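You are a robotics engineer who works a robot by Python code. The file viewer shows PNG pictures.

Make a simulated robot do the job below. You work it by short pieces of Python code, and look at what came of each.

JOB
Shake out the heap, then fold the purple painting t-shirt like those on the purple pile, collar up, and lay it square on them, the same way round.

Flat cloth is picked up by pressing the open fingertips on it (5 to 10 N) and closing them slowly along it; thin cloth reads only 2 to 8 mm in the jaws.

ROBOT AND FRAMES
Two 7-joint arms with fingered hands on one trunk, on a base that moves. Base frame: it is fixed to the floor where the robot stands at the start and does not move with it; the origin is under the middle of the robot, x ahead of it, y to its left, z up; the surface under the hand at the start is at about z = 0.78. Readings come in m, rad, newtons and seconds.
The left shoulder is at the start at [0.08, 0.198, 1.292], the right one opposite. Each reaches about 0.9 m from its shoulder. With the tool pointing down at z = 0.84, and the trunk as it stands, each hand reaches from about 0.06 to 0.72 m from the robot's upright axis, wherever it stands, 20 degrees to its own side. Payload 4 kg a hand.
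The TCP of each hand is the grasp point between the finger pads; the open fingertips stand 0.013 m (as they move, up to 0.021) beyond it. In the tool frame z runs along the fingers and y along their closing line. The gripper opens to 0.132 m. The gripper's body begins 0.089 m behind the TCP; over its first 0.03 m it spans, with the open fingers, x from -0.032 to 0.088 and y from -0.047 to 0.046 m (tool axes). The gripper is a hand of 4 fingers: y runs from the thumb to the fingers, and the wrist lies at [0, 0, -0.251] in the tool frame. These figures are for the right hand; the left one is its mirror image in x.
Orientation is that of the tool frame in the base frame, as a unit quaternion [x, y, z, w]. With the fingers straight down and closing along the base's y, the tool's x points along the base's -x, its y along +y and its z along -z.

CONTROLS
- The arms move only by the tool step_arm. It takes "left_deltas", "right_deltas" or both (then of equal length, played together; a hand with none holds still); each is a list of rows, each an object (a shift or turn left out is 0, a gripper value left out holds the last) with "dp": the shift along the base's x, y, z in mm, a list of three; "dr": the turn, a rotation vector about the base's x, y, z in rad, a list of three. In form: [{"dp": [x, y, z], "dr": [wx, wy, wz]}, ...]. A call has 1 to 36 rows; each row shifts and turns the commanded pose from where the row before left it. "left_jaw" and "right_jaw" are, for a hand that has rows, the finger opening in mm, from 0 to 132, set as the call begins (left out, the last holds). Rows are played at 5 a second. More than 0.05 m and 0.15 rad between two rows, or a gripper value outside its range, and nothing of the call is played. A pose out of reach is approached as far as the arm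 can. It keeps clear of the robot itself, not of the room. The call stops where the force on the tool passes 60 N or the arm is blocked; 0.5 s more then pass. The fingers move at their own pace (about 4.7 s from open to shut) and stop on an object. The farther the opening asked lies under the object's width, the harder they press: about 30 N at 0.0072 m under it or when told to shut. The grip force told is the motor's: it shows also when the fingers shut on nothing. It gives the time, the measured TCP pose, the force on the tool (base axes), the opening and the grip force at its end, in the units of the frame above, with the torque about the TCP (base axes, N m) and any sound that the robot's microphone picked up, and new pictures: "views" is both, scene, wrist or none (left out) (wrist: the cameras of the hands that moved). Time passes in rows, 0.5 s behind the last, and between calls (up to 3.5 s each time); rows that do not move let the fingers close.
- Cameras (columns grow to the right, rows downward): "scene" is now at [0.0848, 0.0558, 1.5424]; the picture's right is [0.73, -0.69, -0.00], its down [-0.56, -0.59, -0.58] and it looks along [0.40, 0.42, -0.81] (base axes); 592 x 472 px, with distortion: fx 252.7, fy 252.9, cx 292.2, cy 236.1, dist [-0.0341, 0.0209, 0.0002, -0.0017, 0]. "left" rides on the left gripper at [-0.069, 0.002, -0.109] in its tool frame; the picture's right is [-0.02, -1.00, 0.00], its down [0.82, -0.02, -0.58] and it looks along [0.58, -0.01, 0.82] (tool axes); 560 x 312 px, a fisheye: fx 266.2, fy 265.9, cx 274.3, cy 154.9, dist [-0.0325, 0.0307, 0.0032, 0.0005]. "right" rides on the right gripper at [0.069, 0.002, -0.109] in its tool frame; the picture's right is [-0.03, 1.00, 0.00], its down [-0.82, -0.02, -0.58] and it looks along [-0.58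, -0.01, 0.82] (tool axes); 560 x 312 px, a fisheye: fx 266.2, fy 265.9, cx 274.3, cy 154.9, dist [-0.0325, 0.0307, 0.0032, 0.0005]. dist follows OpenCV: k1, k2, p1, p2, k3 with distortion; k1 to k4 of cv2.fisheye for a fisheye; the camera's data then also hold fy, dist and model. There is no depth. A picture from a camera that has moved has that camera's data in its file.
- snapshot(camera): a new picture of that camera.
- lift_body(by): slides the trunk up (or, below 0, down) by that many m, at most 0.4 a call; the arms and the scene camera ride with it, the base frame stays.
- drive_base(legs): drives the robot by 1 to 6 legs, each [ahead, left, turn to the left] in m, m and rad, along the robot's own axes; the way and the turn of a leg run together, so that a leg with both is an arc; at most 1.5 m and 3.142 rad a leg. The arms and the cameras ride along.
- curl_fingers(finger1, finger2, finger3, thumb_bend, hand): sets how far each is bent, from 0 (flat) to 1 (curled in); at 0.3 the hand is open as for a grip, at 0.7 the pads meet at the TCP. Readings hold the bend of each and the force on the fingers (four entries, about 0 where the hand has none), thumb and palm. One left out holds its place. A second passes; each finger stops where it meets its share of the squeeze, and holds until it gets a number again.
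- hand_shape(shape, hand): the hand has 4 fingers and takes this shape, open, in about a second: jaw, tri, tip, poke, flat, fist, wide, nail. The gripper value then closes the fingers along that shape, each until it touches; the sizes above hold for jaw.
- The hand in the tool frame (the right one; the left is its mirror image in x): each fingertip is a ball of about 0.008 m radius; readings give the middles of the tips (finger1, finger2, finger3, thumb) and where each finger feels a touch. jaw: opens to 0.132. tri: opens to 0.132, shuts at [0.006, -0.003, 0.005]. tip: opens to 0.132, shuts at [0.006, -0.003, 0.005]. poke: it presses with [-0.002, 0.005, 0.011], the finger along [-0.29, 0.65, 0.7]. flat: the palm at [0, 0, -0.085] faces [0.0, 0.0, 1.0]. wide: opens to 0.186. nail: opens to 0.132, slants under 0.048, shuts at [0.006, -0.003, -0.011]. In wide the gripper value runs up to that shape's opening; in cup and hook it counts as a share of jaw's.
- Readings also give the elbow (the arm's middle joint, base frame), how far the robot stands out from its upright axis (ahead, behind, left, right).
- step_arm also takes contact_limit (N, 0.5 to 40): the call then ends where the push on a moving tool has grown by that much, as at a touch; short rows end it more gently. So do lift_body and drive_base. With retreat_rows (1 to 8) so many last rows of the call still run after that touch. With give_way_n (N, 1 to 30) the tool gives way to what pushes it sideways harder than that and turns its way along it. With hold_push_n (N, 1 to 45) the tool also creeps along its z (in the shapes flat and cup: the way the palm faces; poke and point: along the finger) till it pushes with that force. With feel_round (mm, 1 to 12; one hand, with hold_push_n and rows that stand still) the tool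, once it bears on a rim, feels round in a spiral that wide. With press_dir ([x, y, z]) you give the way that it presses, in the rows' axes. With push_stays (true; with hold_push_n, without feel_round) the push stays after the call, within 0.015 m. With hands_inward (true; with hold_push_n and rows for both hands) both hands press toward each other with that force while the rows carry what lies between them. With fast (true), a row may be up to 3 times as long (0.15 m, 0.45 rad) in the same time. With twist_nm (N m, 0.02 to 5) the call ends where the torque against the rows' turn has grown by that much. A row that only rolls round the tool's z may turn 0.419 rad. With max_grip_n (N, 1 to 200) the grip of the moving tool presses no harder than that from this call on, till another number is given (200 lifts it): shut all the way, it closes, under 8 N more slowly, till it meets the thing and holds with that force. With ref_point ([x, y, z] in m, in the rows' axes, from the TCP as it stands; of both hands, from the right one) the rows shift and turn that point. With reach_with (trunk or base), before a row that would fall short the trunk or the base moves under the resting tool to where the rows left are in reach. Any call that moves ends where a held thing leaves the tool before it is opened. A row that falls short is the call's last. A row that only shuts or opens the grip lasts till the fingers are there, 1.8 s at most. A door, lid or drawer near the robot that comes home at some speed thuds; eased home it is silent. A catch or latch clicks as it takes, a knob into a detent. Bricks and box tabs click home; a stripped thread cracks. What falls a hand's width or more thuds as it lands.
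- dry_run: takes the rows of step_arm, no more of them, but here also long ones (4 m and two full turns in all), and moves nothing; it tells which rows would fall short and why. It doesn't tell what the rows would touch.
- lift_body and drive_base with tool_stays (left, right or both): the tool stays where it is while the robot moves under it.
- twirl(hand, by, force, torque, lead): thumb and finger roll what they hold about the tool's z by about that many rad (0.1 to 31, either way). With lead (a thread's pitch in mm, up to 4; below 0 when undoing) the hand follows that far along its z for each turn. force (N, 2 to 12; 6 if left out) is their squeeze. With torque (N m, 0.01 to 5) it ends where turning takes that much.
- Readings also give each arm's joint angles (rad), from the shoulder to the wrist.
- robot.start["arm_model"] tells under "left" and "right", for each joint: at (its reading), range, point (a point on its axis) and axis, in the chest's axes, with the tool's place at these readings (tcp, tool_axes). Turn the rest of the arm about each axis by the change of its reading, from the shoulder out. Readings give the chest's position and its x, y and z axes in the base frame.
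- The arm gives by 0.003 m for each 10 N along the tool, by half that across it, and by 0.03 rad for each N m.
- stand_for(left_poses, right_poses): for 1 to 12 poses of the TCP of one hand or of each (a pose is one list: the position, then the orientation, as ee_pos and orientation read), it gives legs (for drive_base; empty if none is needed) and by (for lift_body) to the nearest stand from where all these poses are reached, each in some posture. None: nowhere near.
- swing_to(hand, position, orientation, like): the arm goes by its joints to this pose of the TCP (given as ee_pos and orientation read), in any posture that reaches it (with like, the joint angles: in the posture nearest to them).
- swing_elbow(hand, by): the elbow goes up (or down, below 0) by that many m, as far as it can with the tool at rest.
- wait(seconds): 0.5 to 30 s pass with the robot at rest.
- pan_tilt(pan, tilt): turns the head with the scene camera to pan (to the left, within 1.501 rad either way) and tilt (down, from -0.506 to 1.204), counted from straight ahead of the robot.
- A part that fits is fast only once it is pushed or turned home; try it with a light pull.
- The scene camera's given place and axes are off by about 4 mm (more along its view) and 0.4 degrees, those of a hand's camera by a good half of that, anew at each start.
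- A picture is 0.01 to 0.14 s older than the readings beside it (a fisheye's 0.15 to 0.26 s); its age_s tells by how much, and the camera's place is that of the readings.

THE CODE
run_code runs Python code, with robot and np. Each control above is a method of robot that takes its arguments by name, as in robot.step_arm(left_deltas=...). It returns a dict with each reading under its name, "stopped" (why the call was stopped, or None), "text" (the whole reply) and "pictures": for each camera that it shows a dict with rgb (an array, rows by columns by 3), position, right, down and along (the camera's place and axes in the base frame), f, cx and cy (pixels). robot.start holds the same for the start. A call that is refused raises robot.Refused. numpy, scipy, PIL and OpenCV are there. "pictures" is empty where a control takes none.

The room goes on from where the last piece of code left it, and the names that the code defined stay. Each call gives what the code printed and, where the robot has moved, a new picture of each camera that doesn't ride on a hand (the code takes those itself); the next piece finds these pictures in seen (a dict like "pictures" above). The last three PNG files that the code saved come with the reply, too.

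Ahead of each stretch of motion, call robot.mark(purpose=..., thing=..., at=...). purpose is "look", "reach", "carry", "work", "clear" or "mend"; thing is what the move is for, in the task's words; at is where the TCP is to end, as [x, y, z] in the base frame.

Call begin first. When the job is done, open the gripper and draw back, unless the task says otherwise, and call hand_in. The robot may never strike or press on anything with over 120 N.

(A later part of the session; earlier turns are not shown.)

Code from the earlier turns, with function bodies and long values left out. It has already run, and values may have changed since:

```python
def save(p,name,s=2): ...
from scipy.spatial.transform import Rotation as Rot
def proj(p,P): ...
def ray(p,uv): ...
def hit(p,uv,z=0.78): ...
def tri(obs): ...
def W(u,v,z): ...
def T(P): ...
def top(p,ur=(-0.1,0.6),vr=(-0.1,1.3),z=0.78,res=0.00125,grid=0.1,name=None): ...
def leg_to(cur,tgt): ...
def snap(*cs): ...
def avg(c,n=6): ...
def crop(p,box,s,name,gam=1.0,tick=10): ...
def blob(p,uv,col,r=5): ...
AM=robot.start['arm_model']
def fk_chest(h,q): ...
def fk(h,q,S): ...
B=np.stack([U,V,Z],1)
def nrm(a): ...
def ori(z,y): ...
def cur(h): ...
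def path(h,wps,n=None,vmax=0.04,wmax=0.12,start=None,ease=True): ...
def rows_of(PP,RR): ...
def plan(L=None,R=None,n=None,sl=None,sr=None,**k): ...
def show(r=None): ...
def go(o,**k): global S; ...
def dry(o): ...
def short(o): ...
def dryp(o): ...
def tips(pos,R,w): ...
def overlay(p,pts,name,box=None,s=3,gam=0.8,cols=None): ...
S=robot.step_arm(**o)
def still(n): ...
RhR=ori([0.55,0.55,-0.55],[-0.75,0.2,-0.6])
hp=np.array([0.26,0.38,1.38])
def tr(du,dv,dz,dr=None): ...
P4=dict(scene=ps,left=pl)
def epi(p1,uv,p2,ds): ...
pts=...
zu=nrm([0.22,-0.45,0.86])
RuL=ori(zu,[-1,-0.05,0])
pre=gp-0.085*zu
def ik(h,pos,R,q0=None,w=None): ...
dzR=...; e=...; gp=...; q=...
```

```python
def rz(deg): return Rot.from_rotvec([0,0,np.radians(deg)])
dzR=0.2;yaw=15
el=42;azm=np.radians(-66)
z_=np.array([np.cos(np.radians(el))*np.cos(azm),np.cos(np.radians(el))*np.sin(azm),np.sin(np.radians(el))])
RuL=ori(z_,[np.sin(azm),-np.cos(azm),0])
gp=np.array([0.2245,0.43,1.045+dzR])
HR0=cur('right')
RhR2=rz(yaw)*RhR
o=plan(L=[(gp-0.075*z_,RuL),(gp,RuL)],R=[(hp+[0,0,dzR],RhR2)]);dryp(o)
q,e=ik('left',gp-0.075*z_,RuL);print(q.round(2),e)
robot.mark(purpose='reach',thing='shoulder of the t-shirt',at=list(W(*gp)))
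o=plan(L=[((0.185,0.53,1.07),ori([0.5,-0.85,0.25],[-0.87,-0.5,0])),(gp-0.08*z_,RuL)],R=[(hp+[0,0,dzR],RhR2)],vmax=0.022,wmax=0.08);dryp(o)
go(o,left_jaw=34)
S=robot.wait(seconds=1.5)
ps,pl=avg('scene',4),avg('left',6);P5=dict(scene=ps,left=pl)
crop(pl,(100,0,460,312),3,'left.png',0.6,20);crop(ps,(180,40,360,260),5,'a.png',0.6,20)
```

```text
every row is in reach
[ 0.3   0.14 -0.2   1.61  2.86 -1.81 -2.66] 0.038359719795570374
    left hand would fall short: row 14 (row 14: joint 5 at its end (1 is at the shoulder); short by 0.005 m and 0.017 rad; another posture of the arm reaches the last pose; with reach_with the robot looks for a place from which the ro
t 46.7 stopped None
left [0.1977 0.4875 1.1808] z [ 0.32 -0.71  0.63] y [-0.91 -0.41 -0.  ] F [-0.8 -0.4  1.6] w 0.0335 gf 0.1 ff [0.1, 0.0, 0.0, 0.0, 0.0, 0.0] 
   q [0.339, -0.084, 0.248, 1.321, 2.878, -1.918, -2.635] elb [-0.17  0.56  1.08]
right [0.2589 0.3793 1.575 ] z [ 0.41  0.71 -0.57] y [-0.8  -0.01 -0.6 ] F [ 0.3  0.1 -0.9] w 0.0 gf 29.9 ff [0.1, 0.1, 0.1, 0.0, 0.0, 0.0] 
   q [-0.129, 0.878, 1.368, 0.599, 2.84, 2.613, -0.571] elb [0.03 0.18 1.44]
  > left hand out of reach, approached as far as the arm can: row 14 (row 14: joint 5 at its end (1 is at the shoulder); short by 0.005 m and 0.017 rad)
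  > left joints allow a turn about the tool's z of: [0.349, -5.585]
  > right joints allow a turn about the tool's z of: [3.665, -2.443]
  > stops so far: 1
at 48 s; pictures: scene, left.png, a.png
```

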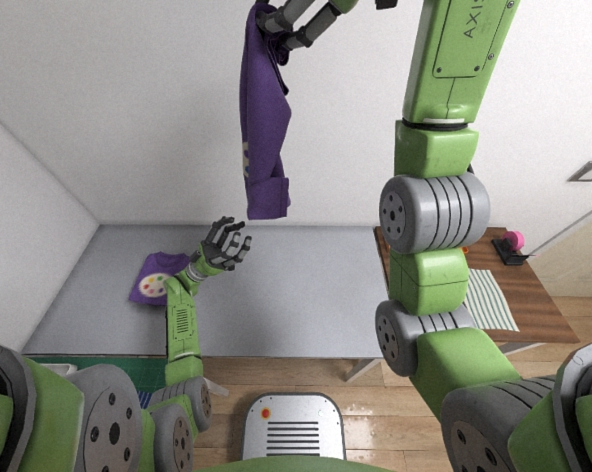

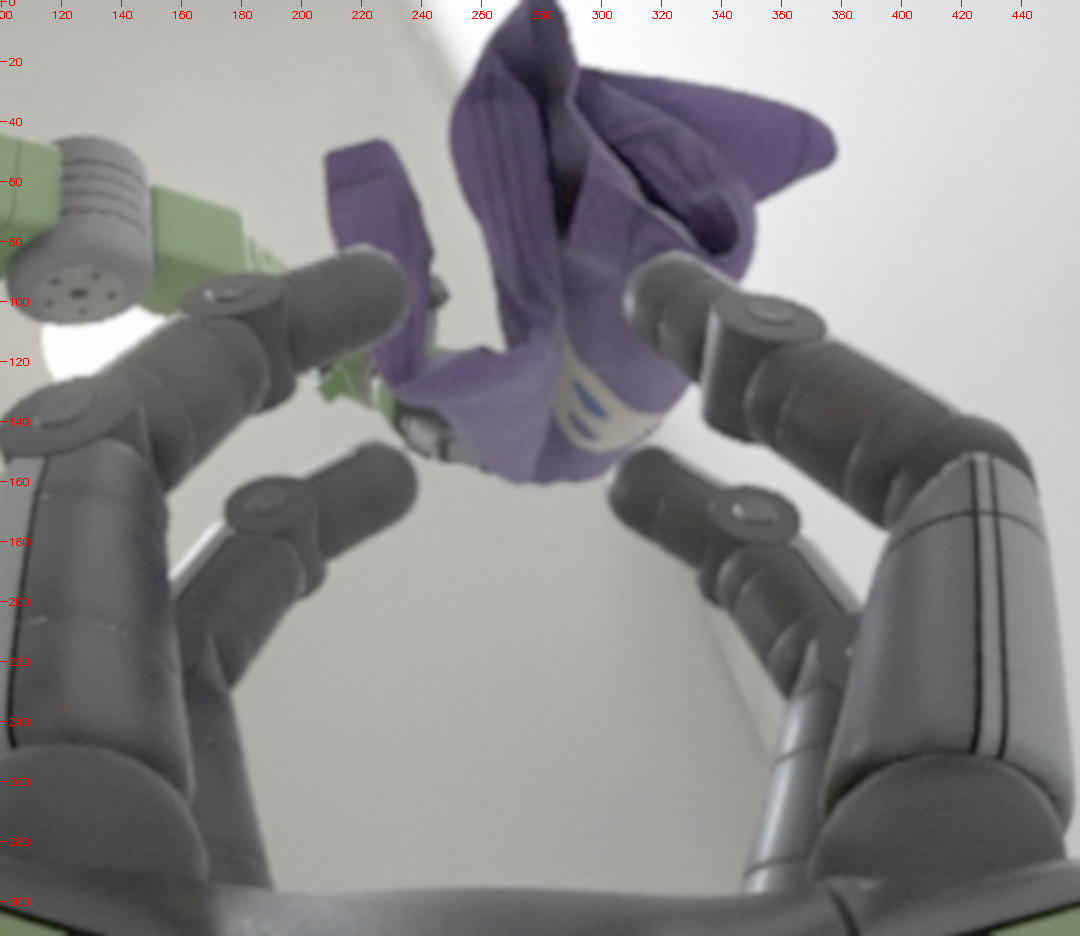

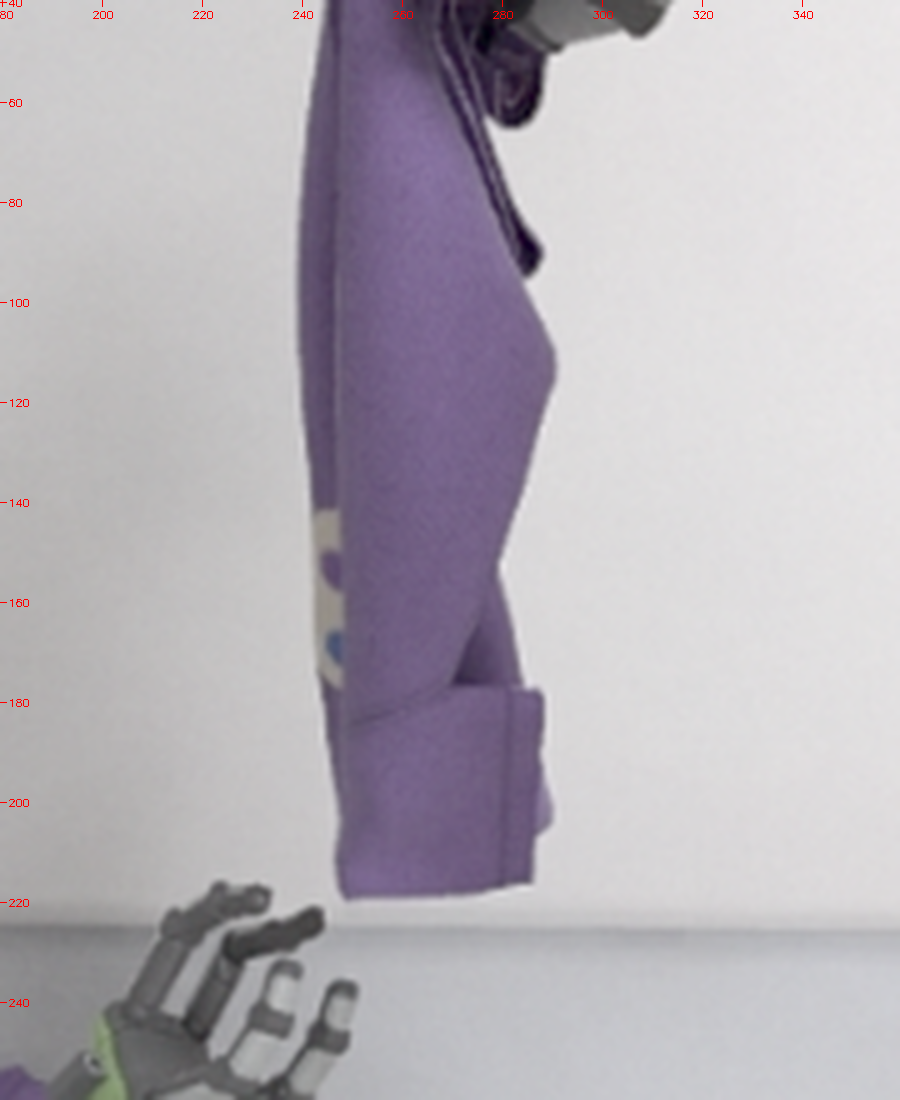

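```python
def moved(p,p0,R0,p1,R1):
    D=R1*R0.inv();q=dict(p)
    q['position']=W(*p1)+D.apply(p['position']-W(*p0))
    for k in('right','down','along'):q[k]=D.apply(p[k])
    return q
p1,R1=cur('right')
L4=moved(P4['left'],HR0[0],Rot.identity(),p1,rz(15));S4=moved(P4['scene'],HR0[0],Rot.identity(),p1,rz(15))
crop(P5['left'],(195,0,385,170),6,'a.png',0.55)
for n,o in dict(fold=[(L4,(261,161)),(P5['left'],(284,108))],corner=[(L4,(233,186)),(P5['left'],(232,128)),(P5['scene'],(248,218))],
  collR=[(L4,(231,115)),(P5['left'],(264,18))],collL=[(L4,(262,115)),(P5['left'],(290,35))],
  blue=[(L4,(272,220)),(P5['left'],(297,133)),(P5['scene'],(247.5,169))],cuff=[(P5['left'],(215,49)),(P5['scene'],(286,216)),(S4,(281,260))],
  foldL=[(L4,(293,126)),(P5['left'],(338,85))]).items():
    X,e=tri(o);print(n,T(X).round(3),e)
```

```text
fold [0.222 0.448 1.237] [array([1.8, 0.4]), array([-2.2, -1.3])]
corner [0.182 0.447 1.25 ] [array([ 0.2, -0. ]), array([1. , 2.2]), array([0.9, 0.3])]
collR [0.231 0.391 1.201] [array([0.4, 0.2]), array([-0.6, -0.4])]
collL [0.241 0.423 1.195] [array([-3.9, -1.5]), array([5.5, 3.9])]
blue [0.246 0.444 1.331] [array([1.1, 0.9]), array([0. , 0.3]), array([0.9, 0.5])]
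cuff [0.194 0.367 1.248] [array([1.3, 0.3]), array([-0.2, -0.7]), array([0.1, 1. ])]
foldL [0.254 0.462 1.203] [array([0.4, 0. ]), array([-0.6, -0.4])]
at 48 s; pictures: a.png
```

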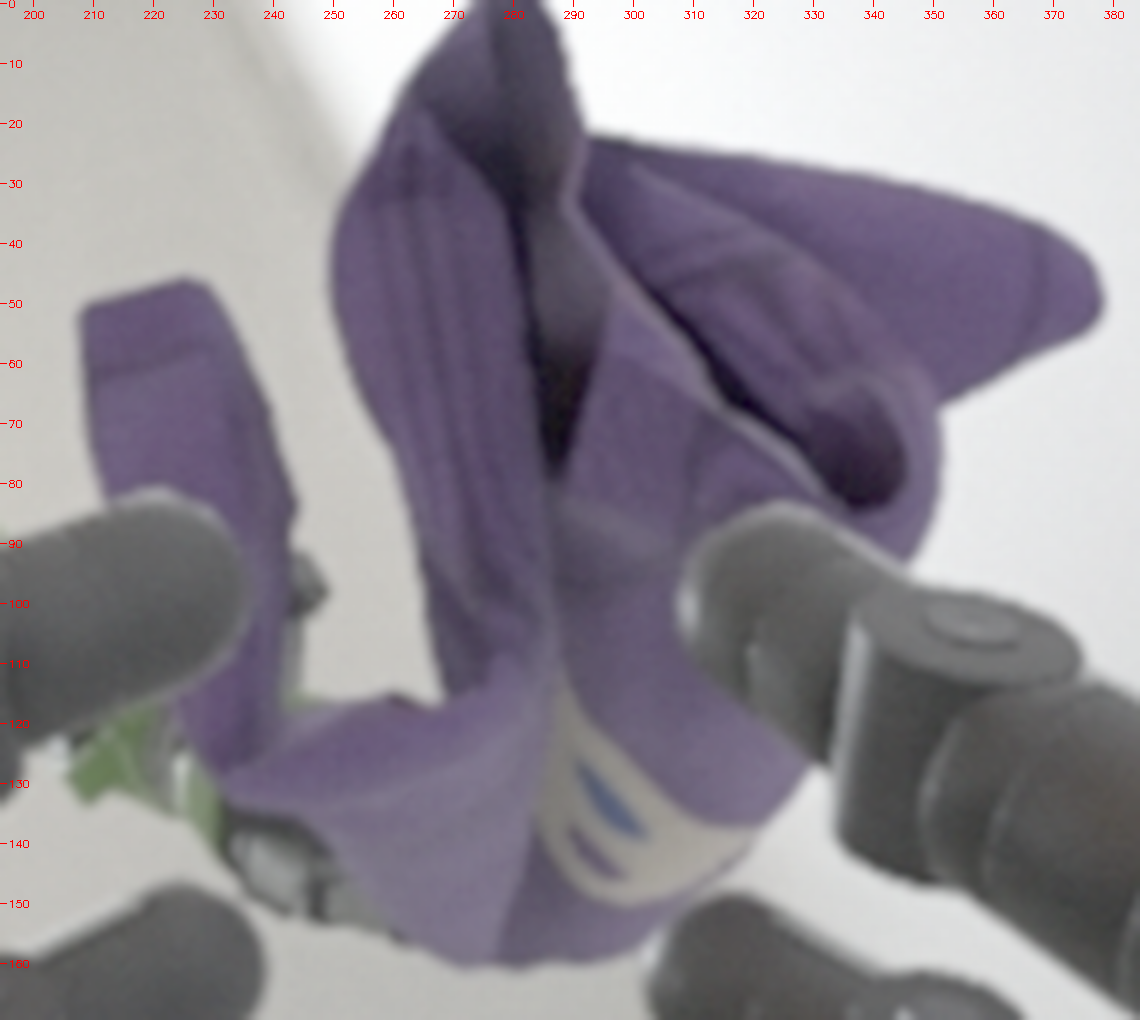

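```python
pL,RL=cur('left')
def intool(X,h='left'):
    p,R=cur(h);return R.inv().apply(W(*X)-W(*p))
for n,X in dict(fold=(0.222,0.448,1.237),corner=(0.182,0.447,1.25),collR=(0.231,0.391,1.201),collL=(0.241,0.423,1.195),foldL=(0.254,0.462,1.203),blue=(0.246,0.444,1.331),cuff=(0.194,0.367,1.248)).items():
    print(n,intool(X).round(3))
# collar tip L on its epipolar line
pts=epi(L4,(262,115),None,np.arange(0.24,0.34,0.01));print(T(pts).round(3))
pts2=epi(L4,(276,122),None,np.arange(0.24,0.34,0.01))
overlay(P5['left'],np.vstack([pts,pts2]),'a.png',(195,0,385,170),5,0.55)
print(S['left_fingertips'],(B.T@RL.as_matrix()).round(2))
```

```text
fold [ 0.015 -0.006  0.071]
corner [0.035 0.031 0.068]
collR [-0.048  0.01   0.092]
collL [-0.037 -0.013  0.069]
foldL [-0.012 -0.04   0.05 ]
blue [ 0.079 -0.026  0.141]
cuff [-0.016  0.053  0.127]
[[0.209 0.458 1.184]
 [0.216 0.451 1.187]
 [0.224 0.445 1.189]
 [0.231 0.438 1.192]
 [0.238 0.432 1.194]
 [0.245 0.425 1.197]
 [0.252 0.419 1.2  ]
 [0.259 0.412 1.202]
 [0.266 0.406 1.205]
 [0.273 0.399 1.208]
 [0.28  0.393 1.21 ]]
[[-0.0177, 0.0249, 0.0044], [0.0182, 0.0244, 0.005], [0.0177, -0.0247, 0.0053], [-0.0182, -0.0251, 0.0051]] [[-0.26 -0.91  0.32]
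 [ 0.58 -0.41 -0.71]
 [ 0.78 -0.    0.63]]
at 48 s; pictures: a.png
```

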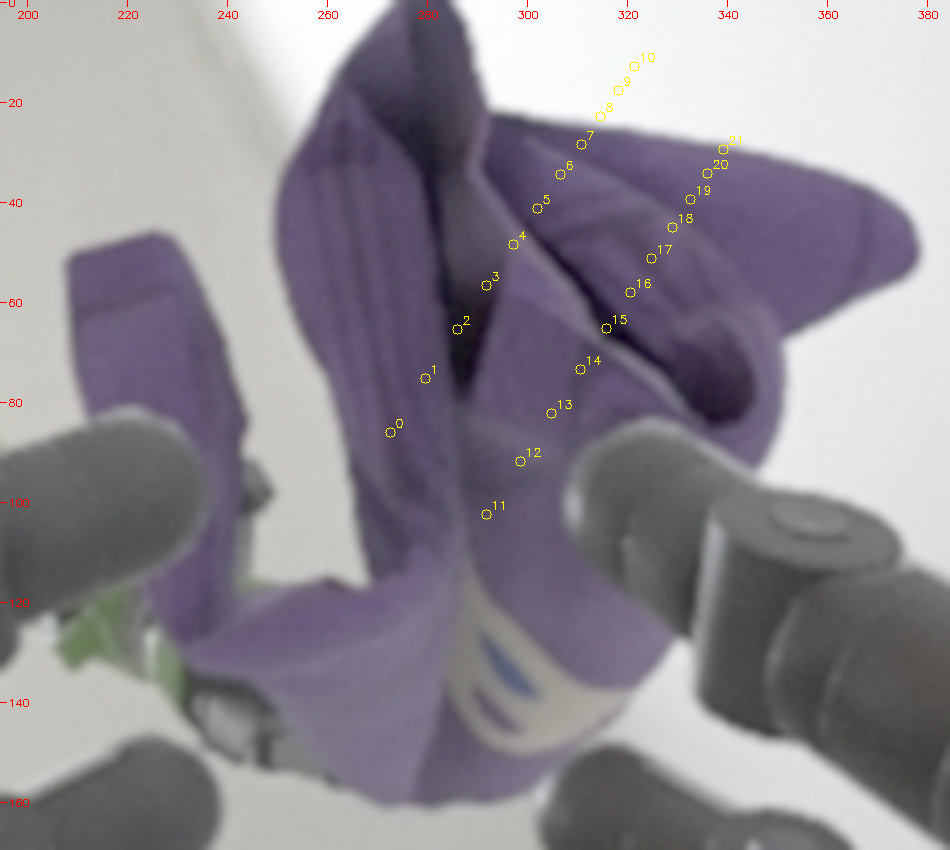

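```python
ML=B.T@RL.as_matrix()
a1=pL+ML@np.array([-0.007,0.002,0.052]);a2=pL+ML@np.array([0.008,0.002,0.089])
RuL2=RL
print(a1,a2)
dryp(plan(L=[(a1,RuL2),(a2,RuL2)],vmax=0.015))
go(plan(L=[(a1,RuL2)],vmax=0.015),left_jaw=28)
pl=avg('left',3);crop(pl,(150,0,400,220),4,'left.png',0.55,20)
```

```text
[0.21457823 0.44617586 1.20799743] [0.22246673 0.42864275 1.24298831]
    every row is in reach
t 49.8 stopped None
left [0.2148 0.4455 1.2078] z [ 0.32 -0.71  0.63] y [-0.91 -0.41 -0.  ] F [-1.1  1.6  1.5] w 0.0283 gf 0.1 ff [0.0, 0.1, 0.0, 0.1, 0.0, 0.0] 
   q [0.211, -0.108, 0.297, 1.391, 2.782, -1.702, -2.745] elb [-0.16  0.55  1.08]
right [0.2592 0.3792 1.5748] z [ 0.41  0.71 -0.57] y [-0.8  -0.01 -0.6 ] F [-0.1  0.3 -1.1] w 0.0 gf 29.9 ff [0.1, 0.0, 0.0, 0.1, 0.1, 0.1] 
   q [-0.129, 0.892, 1.363, 0.592, 2.84, 2.613, -0.569] elb [0.03 0.18 1.44]
  > left joints allow a turn about the tool's z of: [0.175, -5.76]
  > stops so far: 1
at 50 s; pictures: scene, left.png
```

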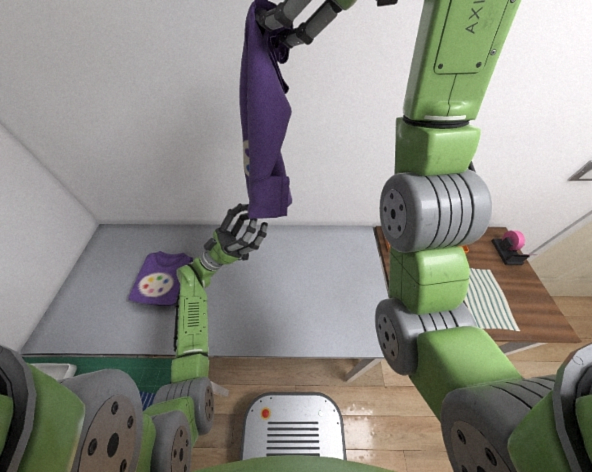

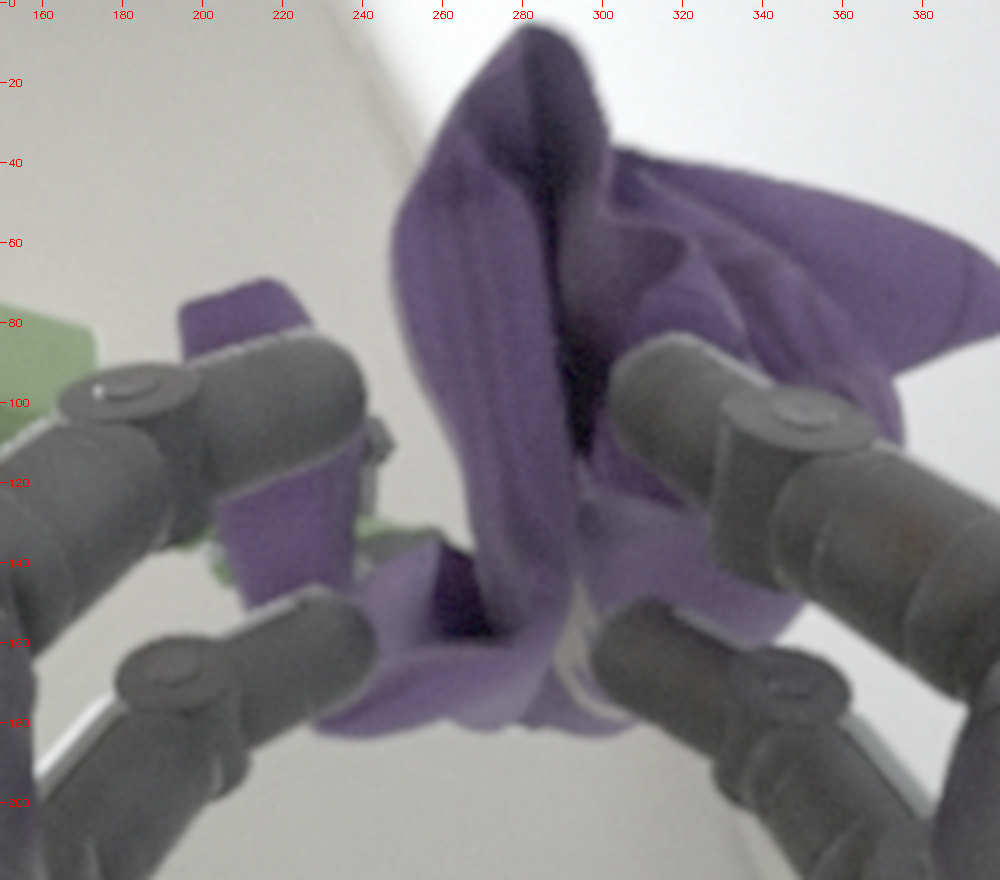

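```python
go(plan(L=[(a2+ML@np.array([0,-0.001,0.002]),RuL2)],vmax=0.012))
pl=avg('left',3);crop(pl,(150,0,400,220),4,'left.png',0.55,20)
```

```text
t 51.5 stopped None
left [0.2239 0.4283 1.2448] z [ 0.32 -0.71  0.63] y [-0.91 -0.41 -0.  ] F [-2.2  1.   2. ] w 0.0283 gf 0.0 ff [0.0, 0.1, 0.0, 0.1, 0.0, 0.0] 
   q [0.159, -0.126, 0.354, 1.461, 2.707, -1.557, -2.751] elb [-0.16  0.55  1.09]
right [0.2593 0.3793 1.5748] z [ 0.41  0.71 -0.57] y [-0.8  -0.01 -0.6 ] F [ 0.   0.1 -1.2] w 0.0 gf 30.6 ff [0.0, 0.1, 0.0, 0.1, 0.1, 0.1] 
   q [-0.129, 0.892, 1.363, 0.593, 2.84, 2.613, -0.569] elb [0.03 0.18 1.44]
  > left joints allow a turn about the tool's z of: [0.175, -5.76]
  > stops so far: 1
at 52 s; pictures: scene, left.png
```

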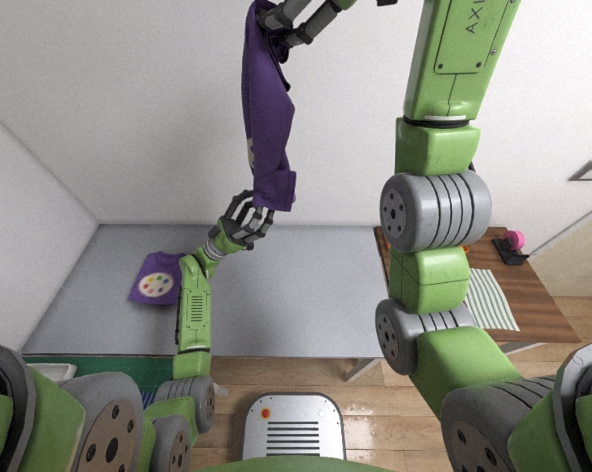

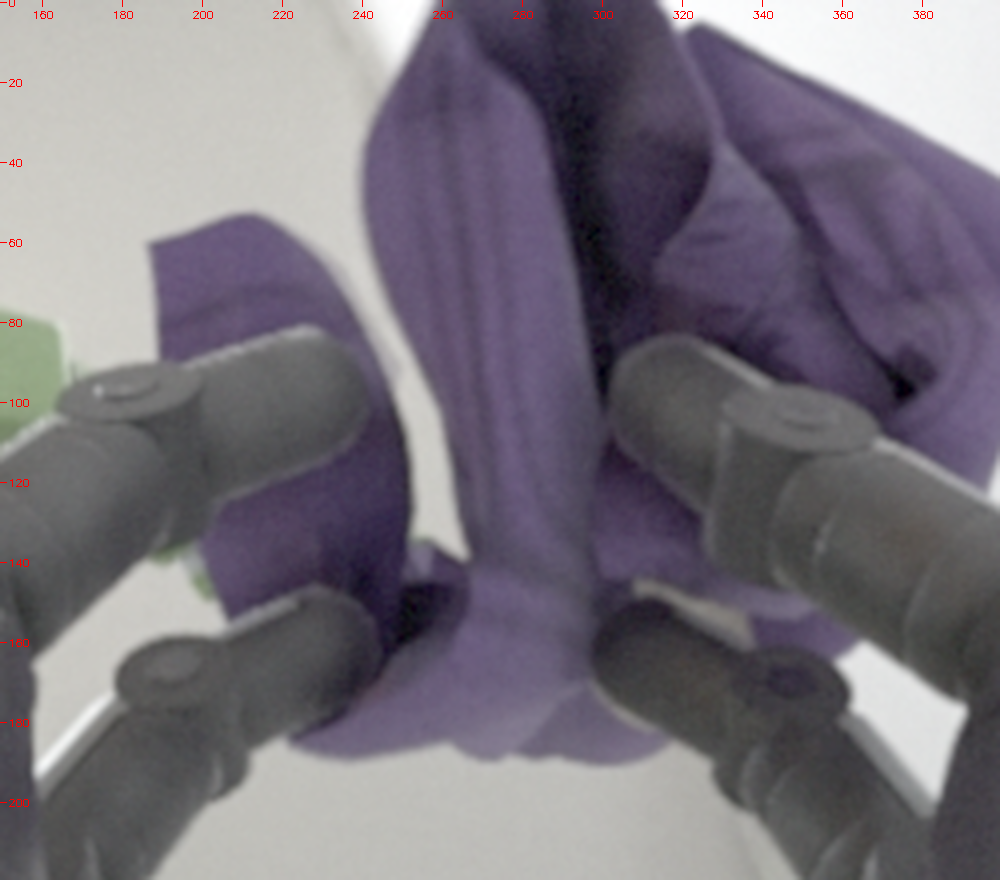

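```python
p,_=cur('left')
S=robot.step_arm(**plan(L=[(p+np.array([0.004,-0.006,0.009]),RuL2)],n=2))
go(dict(left_deltas=still(7)),left_jaw=0)
pl=avg('left',3);crop(pl,(150,0,400,220),4,'left.png',0.55,20)
```

```text
t 56.5 stopped None
left [0.2273 0.4219 1.2536] z [ 0.32 -0.71  0.63] y [-0.91 -0.41 -0.  ] F [-0.7  0.6  1.9] w 0.0 gf 29.6 ff [0.0, 0.1, 0.0, 0.1, 0.0, 0.0] 
   q [0.14, -0.126, 0.367, 1.473, 2.686, -1.517, -2.759] elb [-0.16  0.55  1.09]
right [0.2592 0.3793 1.5748] z [ 0.41  0.71 -0.57] y [-0.8  -0.01 -0.6 ] F [ 0.   0.3 -1.1] w 0.0 gf 29.9 ff [0.1, 0.1, 0.0, 0.1, 0.0, 0.1] 
   q [-0.129, 0.892, 1.363, 0.592, 2.84, 2.613, -0.569] elb [0.03 0.18 1.44]
  > left joints allow a turn about the tool's z of: [0.175, -5.76]
  > stops so far: 1
at 57 s; pictures: scene, left.png
```

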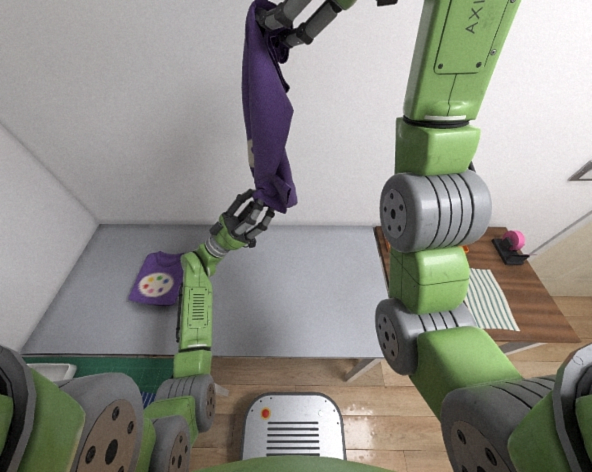

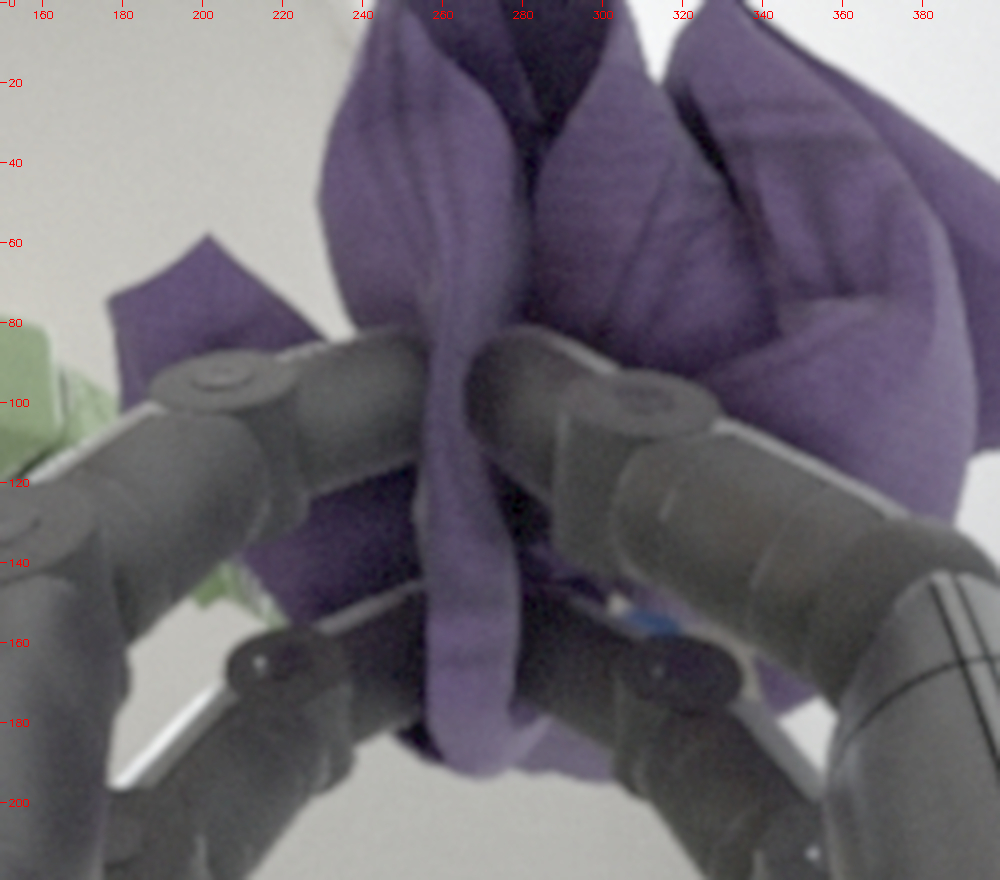

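```python
pL,RL=cur('left')
RhL=ori([0.15,-0.62,-0.77],[1,0,0.1])
RmL=ori([0.5,-0.85,-0.1],[0.05,-0.05,1])
Rrel=ori([0.2,0.55,-0.8],[-0.95,0.2,-0.1])
Lw=[((0.225,0.47,1.31),RmL),((0.24,0.47,1.35),RhL)]
Rw=[((0.26,0.27,1.51),RhR),((0.26,0.18,1.33),None),((0.25,0.24,1.15),Rrel)]
o=plan(L=Lw,R=Rw,wmax=0.13);n=len(o['left_deltas']);print(n);dryp(o)
a,_=path('left',Lw,n=n,wmax=0.13);b,_=path('right',Rw,n=n,wmax=0.13);print(np.linalg.norm(a-b,axis=1).round(2))
q=None
for P_,R_ in zip(*path('left',Lw,n=6)):
    q,e=ik('left',P_,R_,q);print(q.round(2),round(e,3))
```

```text
29
    left hand would fall short: row 27, 28 (row 27: joint 3, 6 at its end (1 is at the shoulder); short by 0.004 m and 0.122 rad; no clear posture reaches the last pose from here; it does with the base 0.0 m ahead and 0.1 to the left;
[0.33 0.32 0.32 0.31 0.31 0.3  0.3  0.3  0.29 0.29 0.29 0.29 0.29 0.29
 0.29 0.29 0.29 0.29 0.29 0.29 0.29 0.29 0.29 0.29 0.29 0.3  0.3  0.3
 0.3  0.3 ]
[ 0.14 -0.11  0.36  1.46  2.69 -1.53 -2.76] 0.0
[ 0.19 -0.23  0.45  1.57  2.52 -1.39 -2.45] 0.0
[ 0.32 -0.41  0.72  1.7   2.13 -1.37 -1.56] 0.0
[ 0.42 -0.38  1.07  1.57  2.01 -1.78 -0.44] 0.0
[ 0.35 -0.33  1.53  1.24  1.92 -2.22  0.53] 0.0
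[ 0.23  0.05  1.66  0.76  2.23 -2.86  1.52] 0.003
[ 0.2   0.21  1.66  0.5   2.2  -2.86  1.67] 0.245
at 57 s; pictures: scene
```

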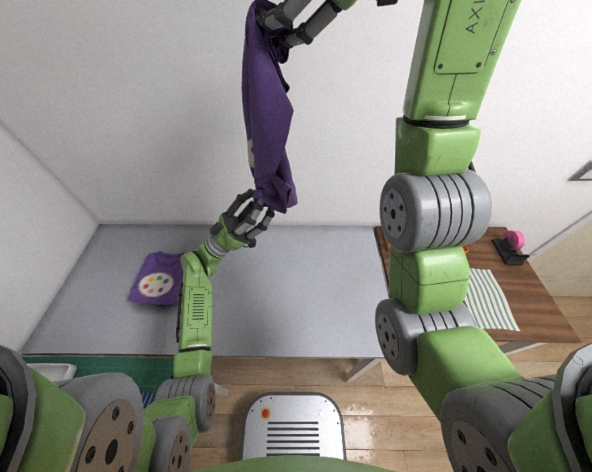

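```python
RhL=ori([0.42,-0.60,-0.68],[1,0,0.4])
Lw=[((0.235,0.47,1.31),RmL),((0.28,0.46,1.34),RhL)]
Rw=[((0.26,0.27,1.51),RhR),((0.26,0.18,1.33),None),((0.26,0.23,1.14),Rrel)]
o=plan(L=Lw,R=Rw,wmax=0.13);n=len(o['left_deltas']);print(n)
t=robot.dry_run(**o)['text'];print(t[:200])
if t.startswith('every'):
    robot.mark(purpose='work',thing='t-shirt: turn it upright',at=list(W(0.28,0.46,1.34)))
    go(o)
    ps,=snap('scene');crop(ps,(170,60,400,300),4,'a.png',0.6,20)
```

```text
26
every row is in reach
left fingertips at the last pose, as now bent (base frame): [[0.553, 0.562, 1.351], [0.549, 0.59, 1.329], [0.536, 0.584, 1.321], [0.541, 0.556, 1.344]]
right fingertips at the la
t 62.3 stopped None
left [0.2803 0.4597 1.3398] z [ 0.42 -0.6  -0.68] y [0.88 0.08 0.47] F [-0.8 -1.   2.2] w 0.0 gf 29.5 ff [0.0, 0.0, 0.0, 0.0, 0.1, 0.0] 
   q [0.157, 0.093, 1.499, 0.93, 1.824, -2.553, 1.295] elb [-0.03  0.58  1.28]
right [0.2598 0.23   1.1397] z [ 0.2   0.55 -0.81] y [-0.97  0.21 -0.11] F [ 1.3  0.8 -1.3] w 0.0 gf 30.2 ff [0.0, 0.1, 0.0, 0.1, 0.0, 0.0] 
   q [0.152, 0.108, 0.74, 1.477, 2.59, 2.815, -0.794] elb [-0.04  0.13  1.16]
  > left joints allow a turn about the tool's z of: [4.712, -1.745]
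  > right joints allow a turn about the tool's z of: [3.84, -2.269]
  > stops so far: 1
at 63 s; pictures: scene, a.png
```

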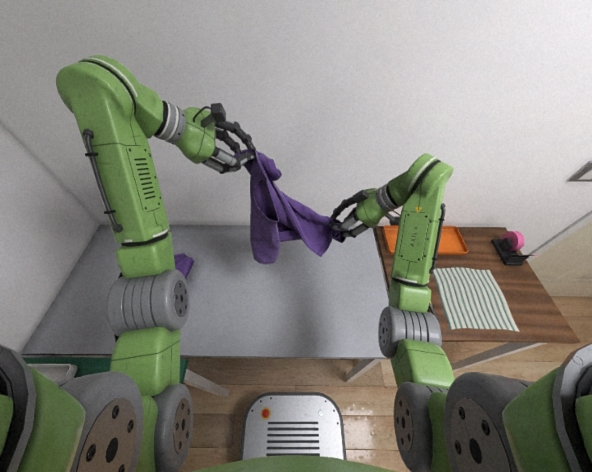

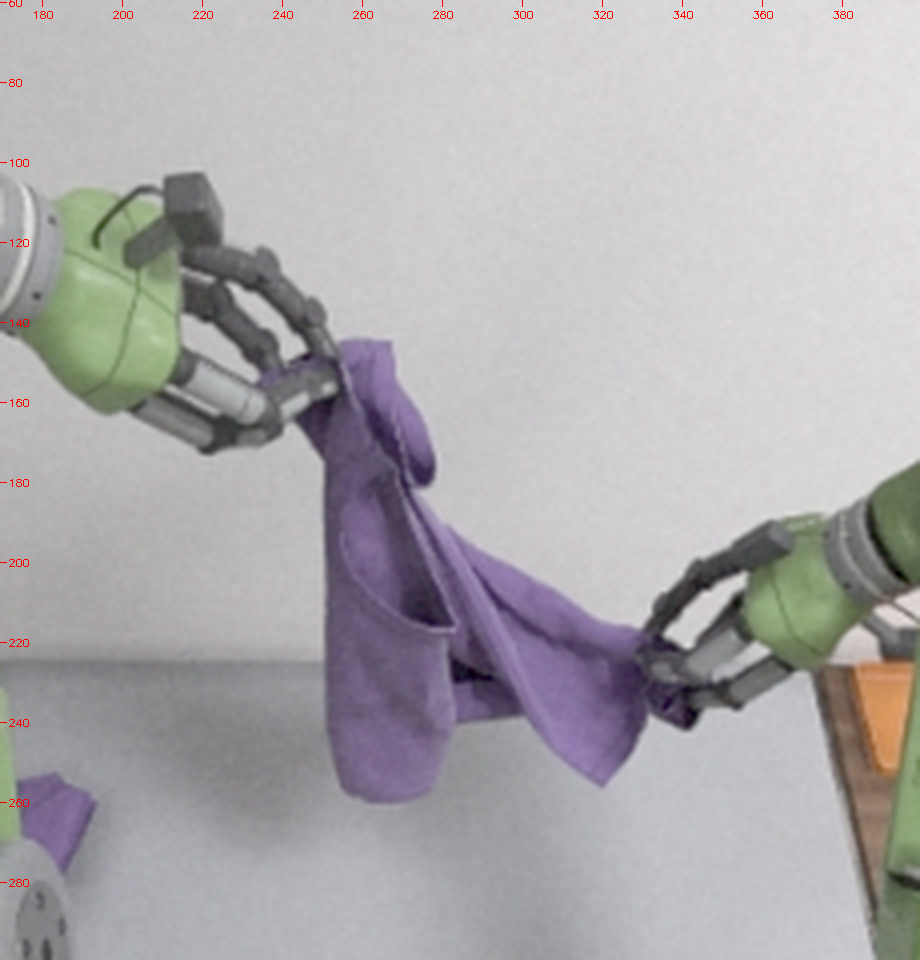

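```python
robot.mark(purpose='clear',thing='hem of the t-shirt',at=list(W(0.24,0.21,1.14)))
S=robot.step_arm(right_deltas=still(6),right_jaw=50)
RaR=ori([0.35,0.92,-0.1],[-0.93,0.35,0])
robot.mark(purpose='reach',thing='other shoulder of the t-shirt',at=list(W(0.26,0.40,1.1)))
o=plan(R=[((0.235,0.22,1.15),None),((0.2,0.27,1.11),RaR)],wmax=0.1);dryp(o)
go(o)
S=robot.wait(seconds=2)
ps,pl,pr=avg('scene',3),avg('left',2),avg('right',2);P6=dict(scene=ps,left=pl,right=pr)
save(pl,'left.png');save(pr,'right.png');crop(ps,(190,110,350,320),5,'a.png',0.6,20)
```

```text
right hand would fall short: row 5, 6, 7, 8, 9, 10, 11, 12 (row 5: joint 5, 6 at its end (1 is at the shoulder); short by 0.005 m and 0.087 rad; another posture of the arm reaches the last pose; with reach_with the robot looks for
t 67.0 stopped None
left [0.2807 0.4596 1.3399] z [ 0.42 -0.6  -0.68] y [0.88 0.08 0.47] F [-2.  -0.3  0.7] w 0.0 gf 30.4 ff [0.0, 0.0, 0.1, 0.0, 0.0, 0.1] 
   q [0.157, 0.103, 1.504, 0.918, 1.827, -2.557, 1.3] elb [-0.03  0.58  1.28]
right [0.2175 0.2211 1.1495] z [ 0.24  0.71 -0.66] y [-0.96  0.25 -0.09] F [ 0.8  0.1 -0.5] w 0.0518 gf 0.0 ff [0.0, 0.0, 0.1, 0.1, 0.0, 0.0] 
   q [0.302, 0.201, 0.288, 1.923, 2.864, 2.857, -0.698] elb [-0.07  0.11  1.11]
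  > right hand out of reach, approached as far as the arm can: row 5 (row 5: joint 5, 6 at its end (1 is at the shoulder); short by 0.005 m and 0.087 rad)
  > right joints allow a turn about the tool's z of: [3.665, -2.269]
  > stops so far: 1
at 69 s; pictures: scene, left.png, right.png, a.png
```

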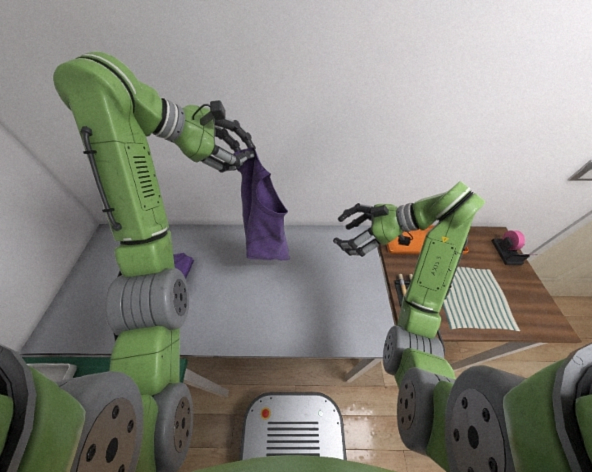

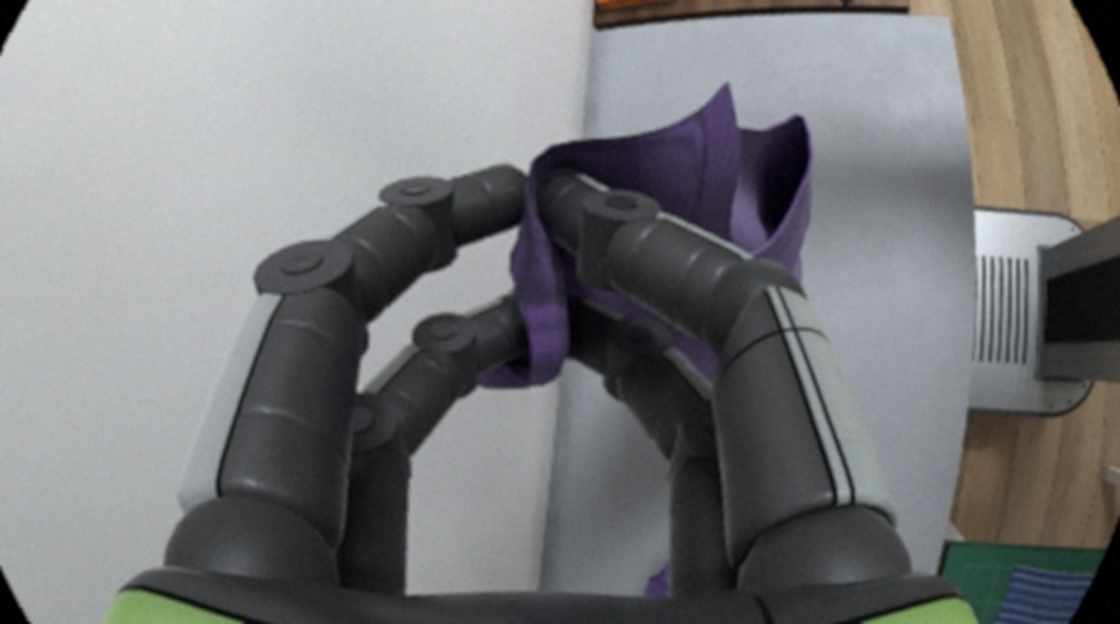

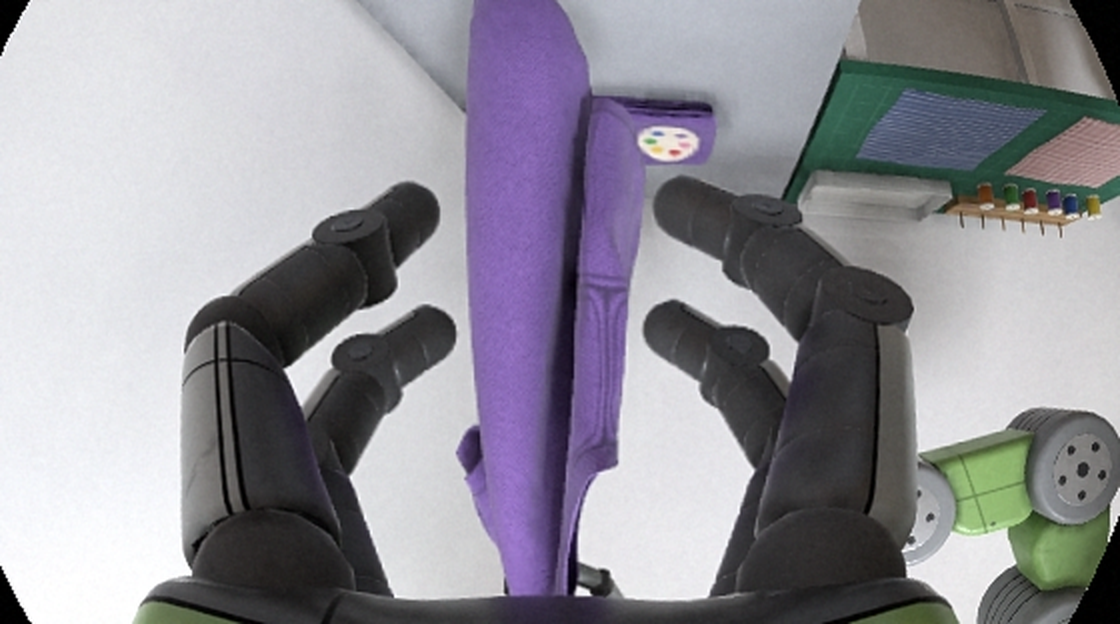

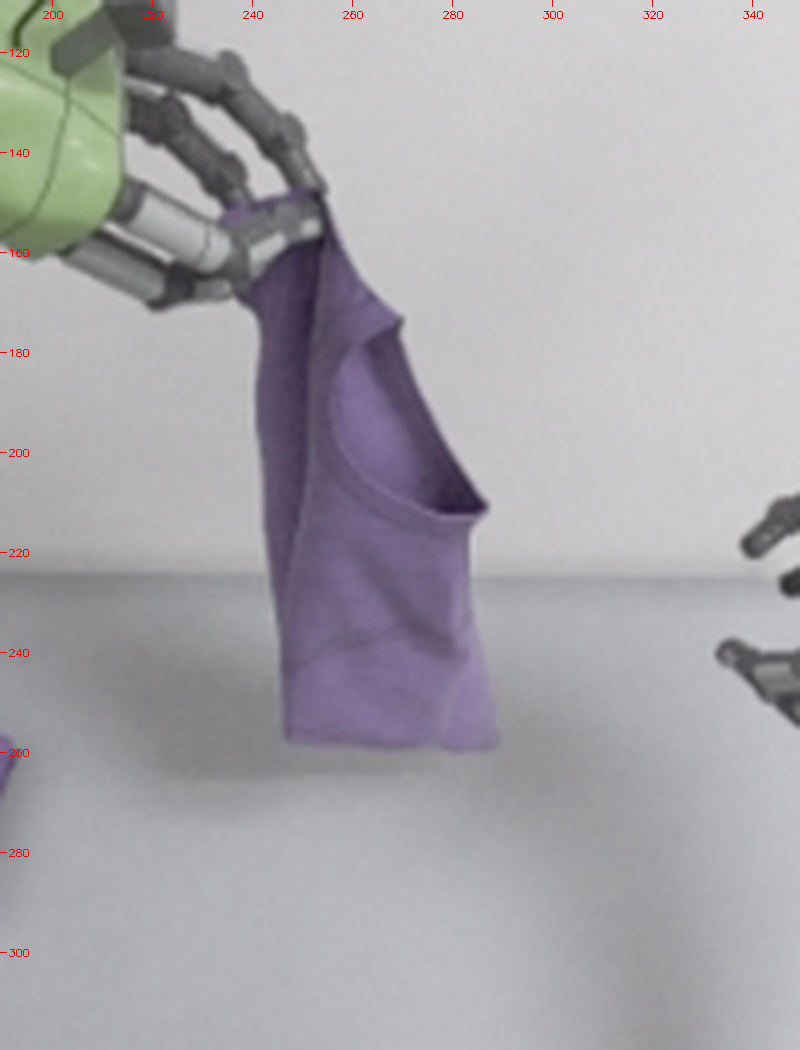

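```python
for n,o in dict(collL=[(P6['right'],(308,233)),(P6['scene'],(287,211.5)),(P6['left'],(400,58))],sh=[(P6['right'],(302,143)),(P6['scene'],(281.5,240))],
   cuff=[(P6['right'],(305,50)),(P6['scene'],(277,259))]).items():
    X,e=tri(o);print(n,T(X).round(3),e)
zg=nrm([0.3,0.92,0.2]);RgR=ori(zg,[-0.95,0.3,0])
for pos in [(0.21,0.30,1.12),(0.235,0.39,1.14)]:
    q,e=ik('right',pos,RgR,[0.3,-0.1,0.4,1.5,2.2,-2.0,-2.5]);print(q.round(2),round(e,3));print(T(fk('right',q,S)[2]).round(2))
crop(P6['right'],(220,30,340,260),5,'a.png',0.9,20)
```

```text
collL [0.221 0.365 1.222] [array([-4.4,  2.1]), array([-0.5,  1.6]), array([1.6, 0. ])]
sh [0.226 0.38  1.121] [array([ 5.6, -3.7]), array([ 0.1, -2.8])]
cuff [0.236 0.399 0.999] [array([ 1. , -0.7]), array([-0.1, -0.5])]
[ 0.25 -0.15  0.34  1.45  2.32 -1.78 -2.54] 0.0
[[-0.21  0.15  1.51]
 [-0.21  0.15  1.41]
 [-0.23  0.15  1.24]
 [-0.16  0.14  1.08]
 [-0.07  0.11  1.06]
 [ 0.13  0.07  1.07]
 [ 0.16  0.13  1.08]]
[-0.01 -0.11  0.36  1.45  2.16 -1.44 -2.67] 0.0
[[-0.21  0.15  1.51]
 [-0.21  0.15  1.41]
 [-0.22  0.15  1.24]
 [-0.15  0.15  1.09]
 [-0.05  0.15  1.06]
 [ 0.16  0.16  1.09]
 [ 0.18  0.22  1.1 ]]
at 69 s; pictures: a.png
```

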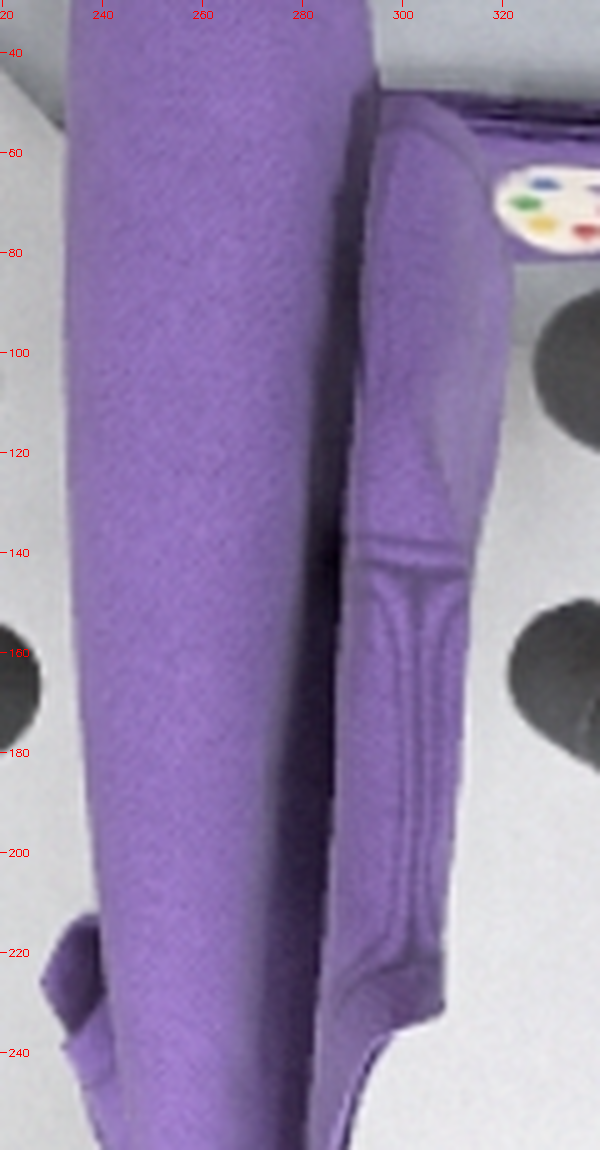

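```python
zg=nrm([0.12,0.95,0.25]);RgR=ori(zg,[-1,0.12,0])
pre=np.array([0.22,0.30,1.115])
q,e=ik('right',pre,RgR,[0.25,-0.15,0.34,1.45,2.32,-1.78,-2.54]);print(q.round(2),e)
q0=np.array(S['right_joint angles'])
for t in np.linspace(0,1,9):
    p,M,pts,_=fk('right',q0+(q-q0)*t,S);print(T(p).round(2),(B.T@M[:,2]).round(2),T(pts[5]).round(2))
```

```text
[ 0.23  0.07  0.27  1.21  2.51 -2.05 -2.45] 6.319321934759589e-05
[0.21 0.22 1.15] [ 0.25  0.71 -0.66] [0.15 0.04 1.32]
[0.3  0.12 1.09] [ 0.53  0.32 -0.79] [0.17 0.04 1.29]
[0.37 0.02 1.09] [ 0.74 -0.08 -0.67] [0.18 0.04 1.26]
[ 0.41 -0.05  1.14] [ 0.88 -0.34 -0.34] [0.19 0.04 1.22]
[ 0.43 -0.05  1.21] [ 0.93 -0.36  0.08] [0.2  0.04 1.19]
[0.42 0.01 1.27] [ 0.89 -0.13  0.44] [0.2  0.05 1.16]
[0.39 0.12 1.28] [0.74 0.28 0.61] [0.2  0.05 1.12]
[0.32 0.23 1.22] [0.47 0.7  0.54] [0.2  0.05 1.09]
[0.22 0.3  1.12] [0.12 0.96 0.25] [0.19 0.06 1.05]
at 69 s; pictures: none, as the robot has not moved
```

```python
robot.mark(purpose='reach',thing='other shoulder of the t-shirt',at=list(W(0.228,0.39,1.145)))
S=robot.swing_to(hand='right',position=[float(x) for x in W(*pre)],orientation=[float(x) for x in RgR.as_quat()],like=[float(x) for x in q]);show()
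ps,pl,pr=avg('scene',2),avg('left',2),avg('right',2);P7=dict(scene=ps,left=pl,right=pr)
save(pl,'left.png');save(pr,'right.png');crop(ps,(190,110,350,320),5,'a.png',0.6,20)
```

```text
Traceback (most recent call last):
  File "code36", line 3, in <module>
    S=robot.swing_to(hand='right',position=[float(x) for x in W(*pre)],orientation=[float(x) for x in RgR.as_quat()],like=[float(x) for x in q]);show()
Refused: it found no way there; nothing moved
at 69 s; pictures: scene
```

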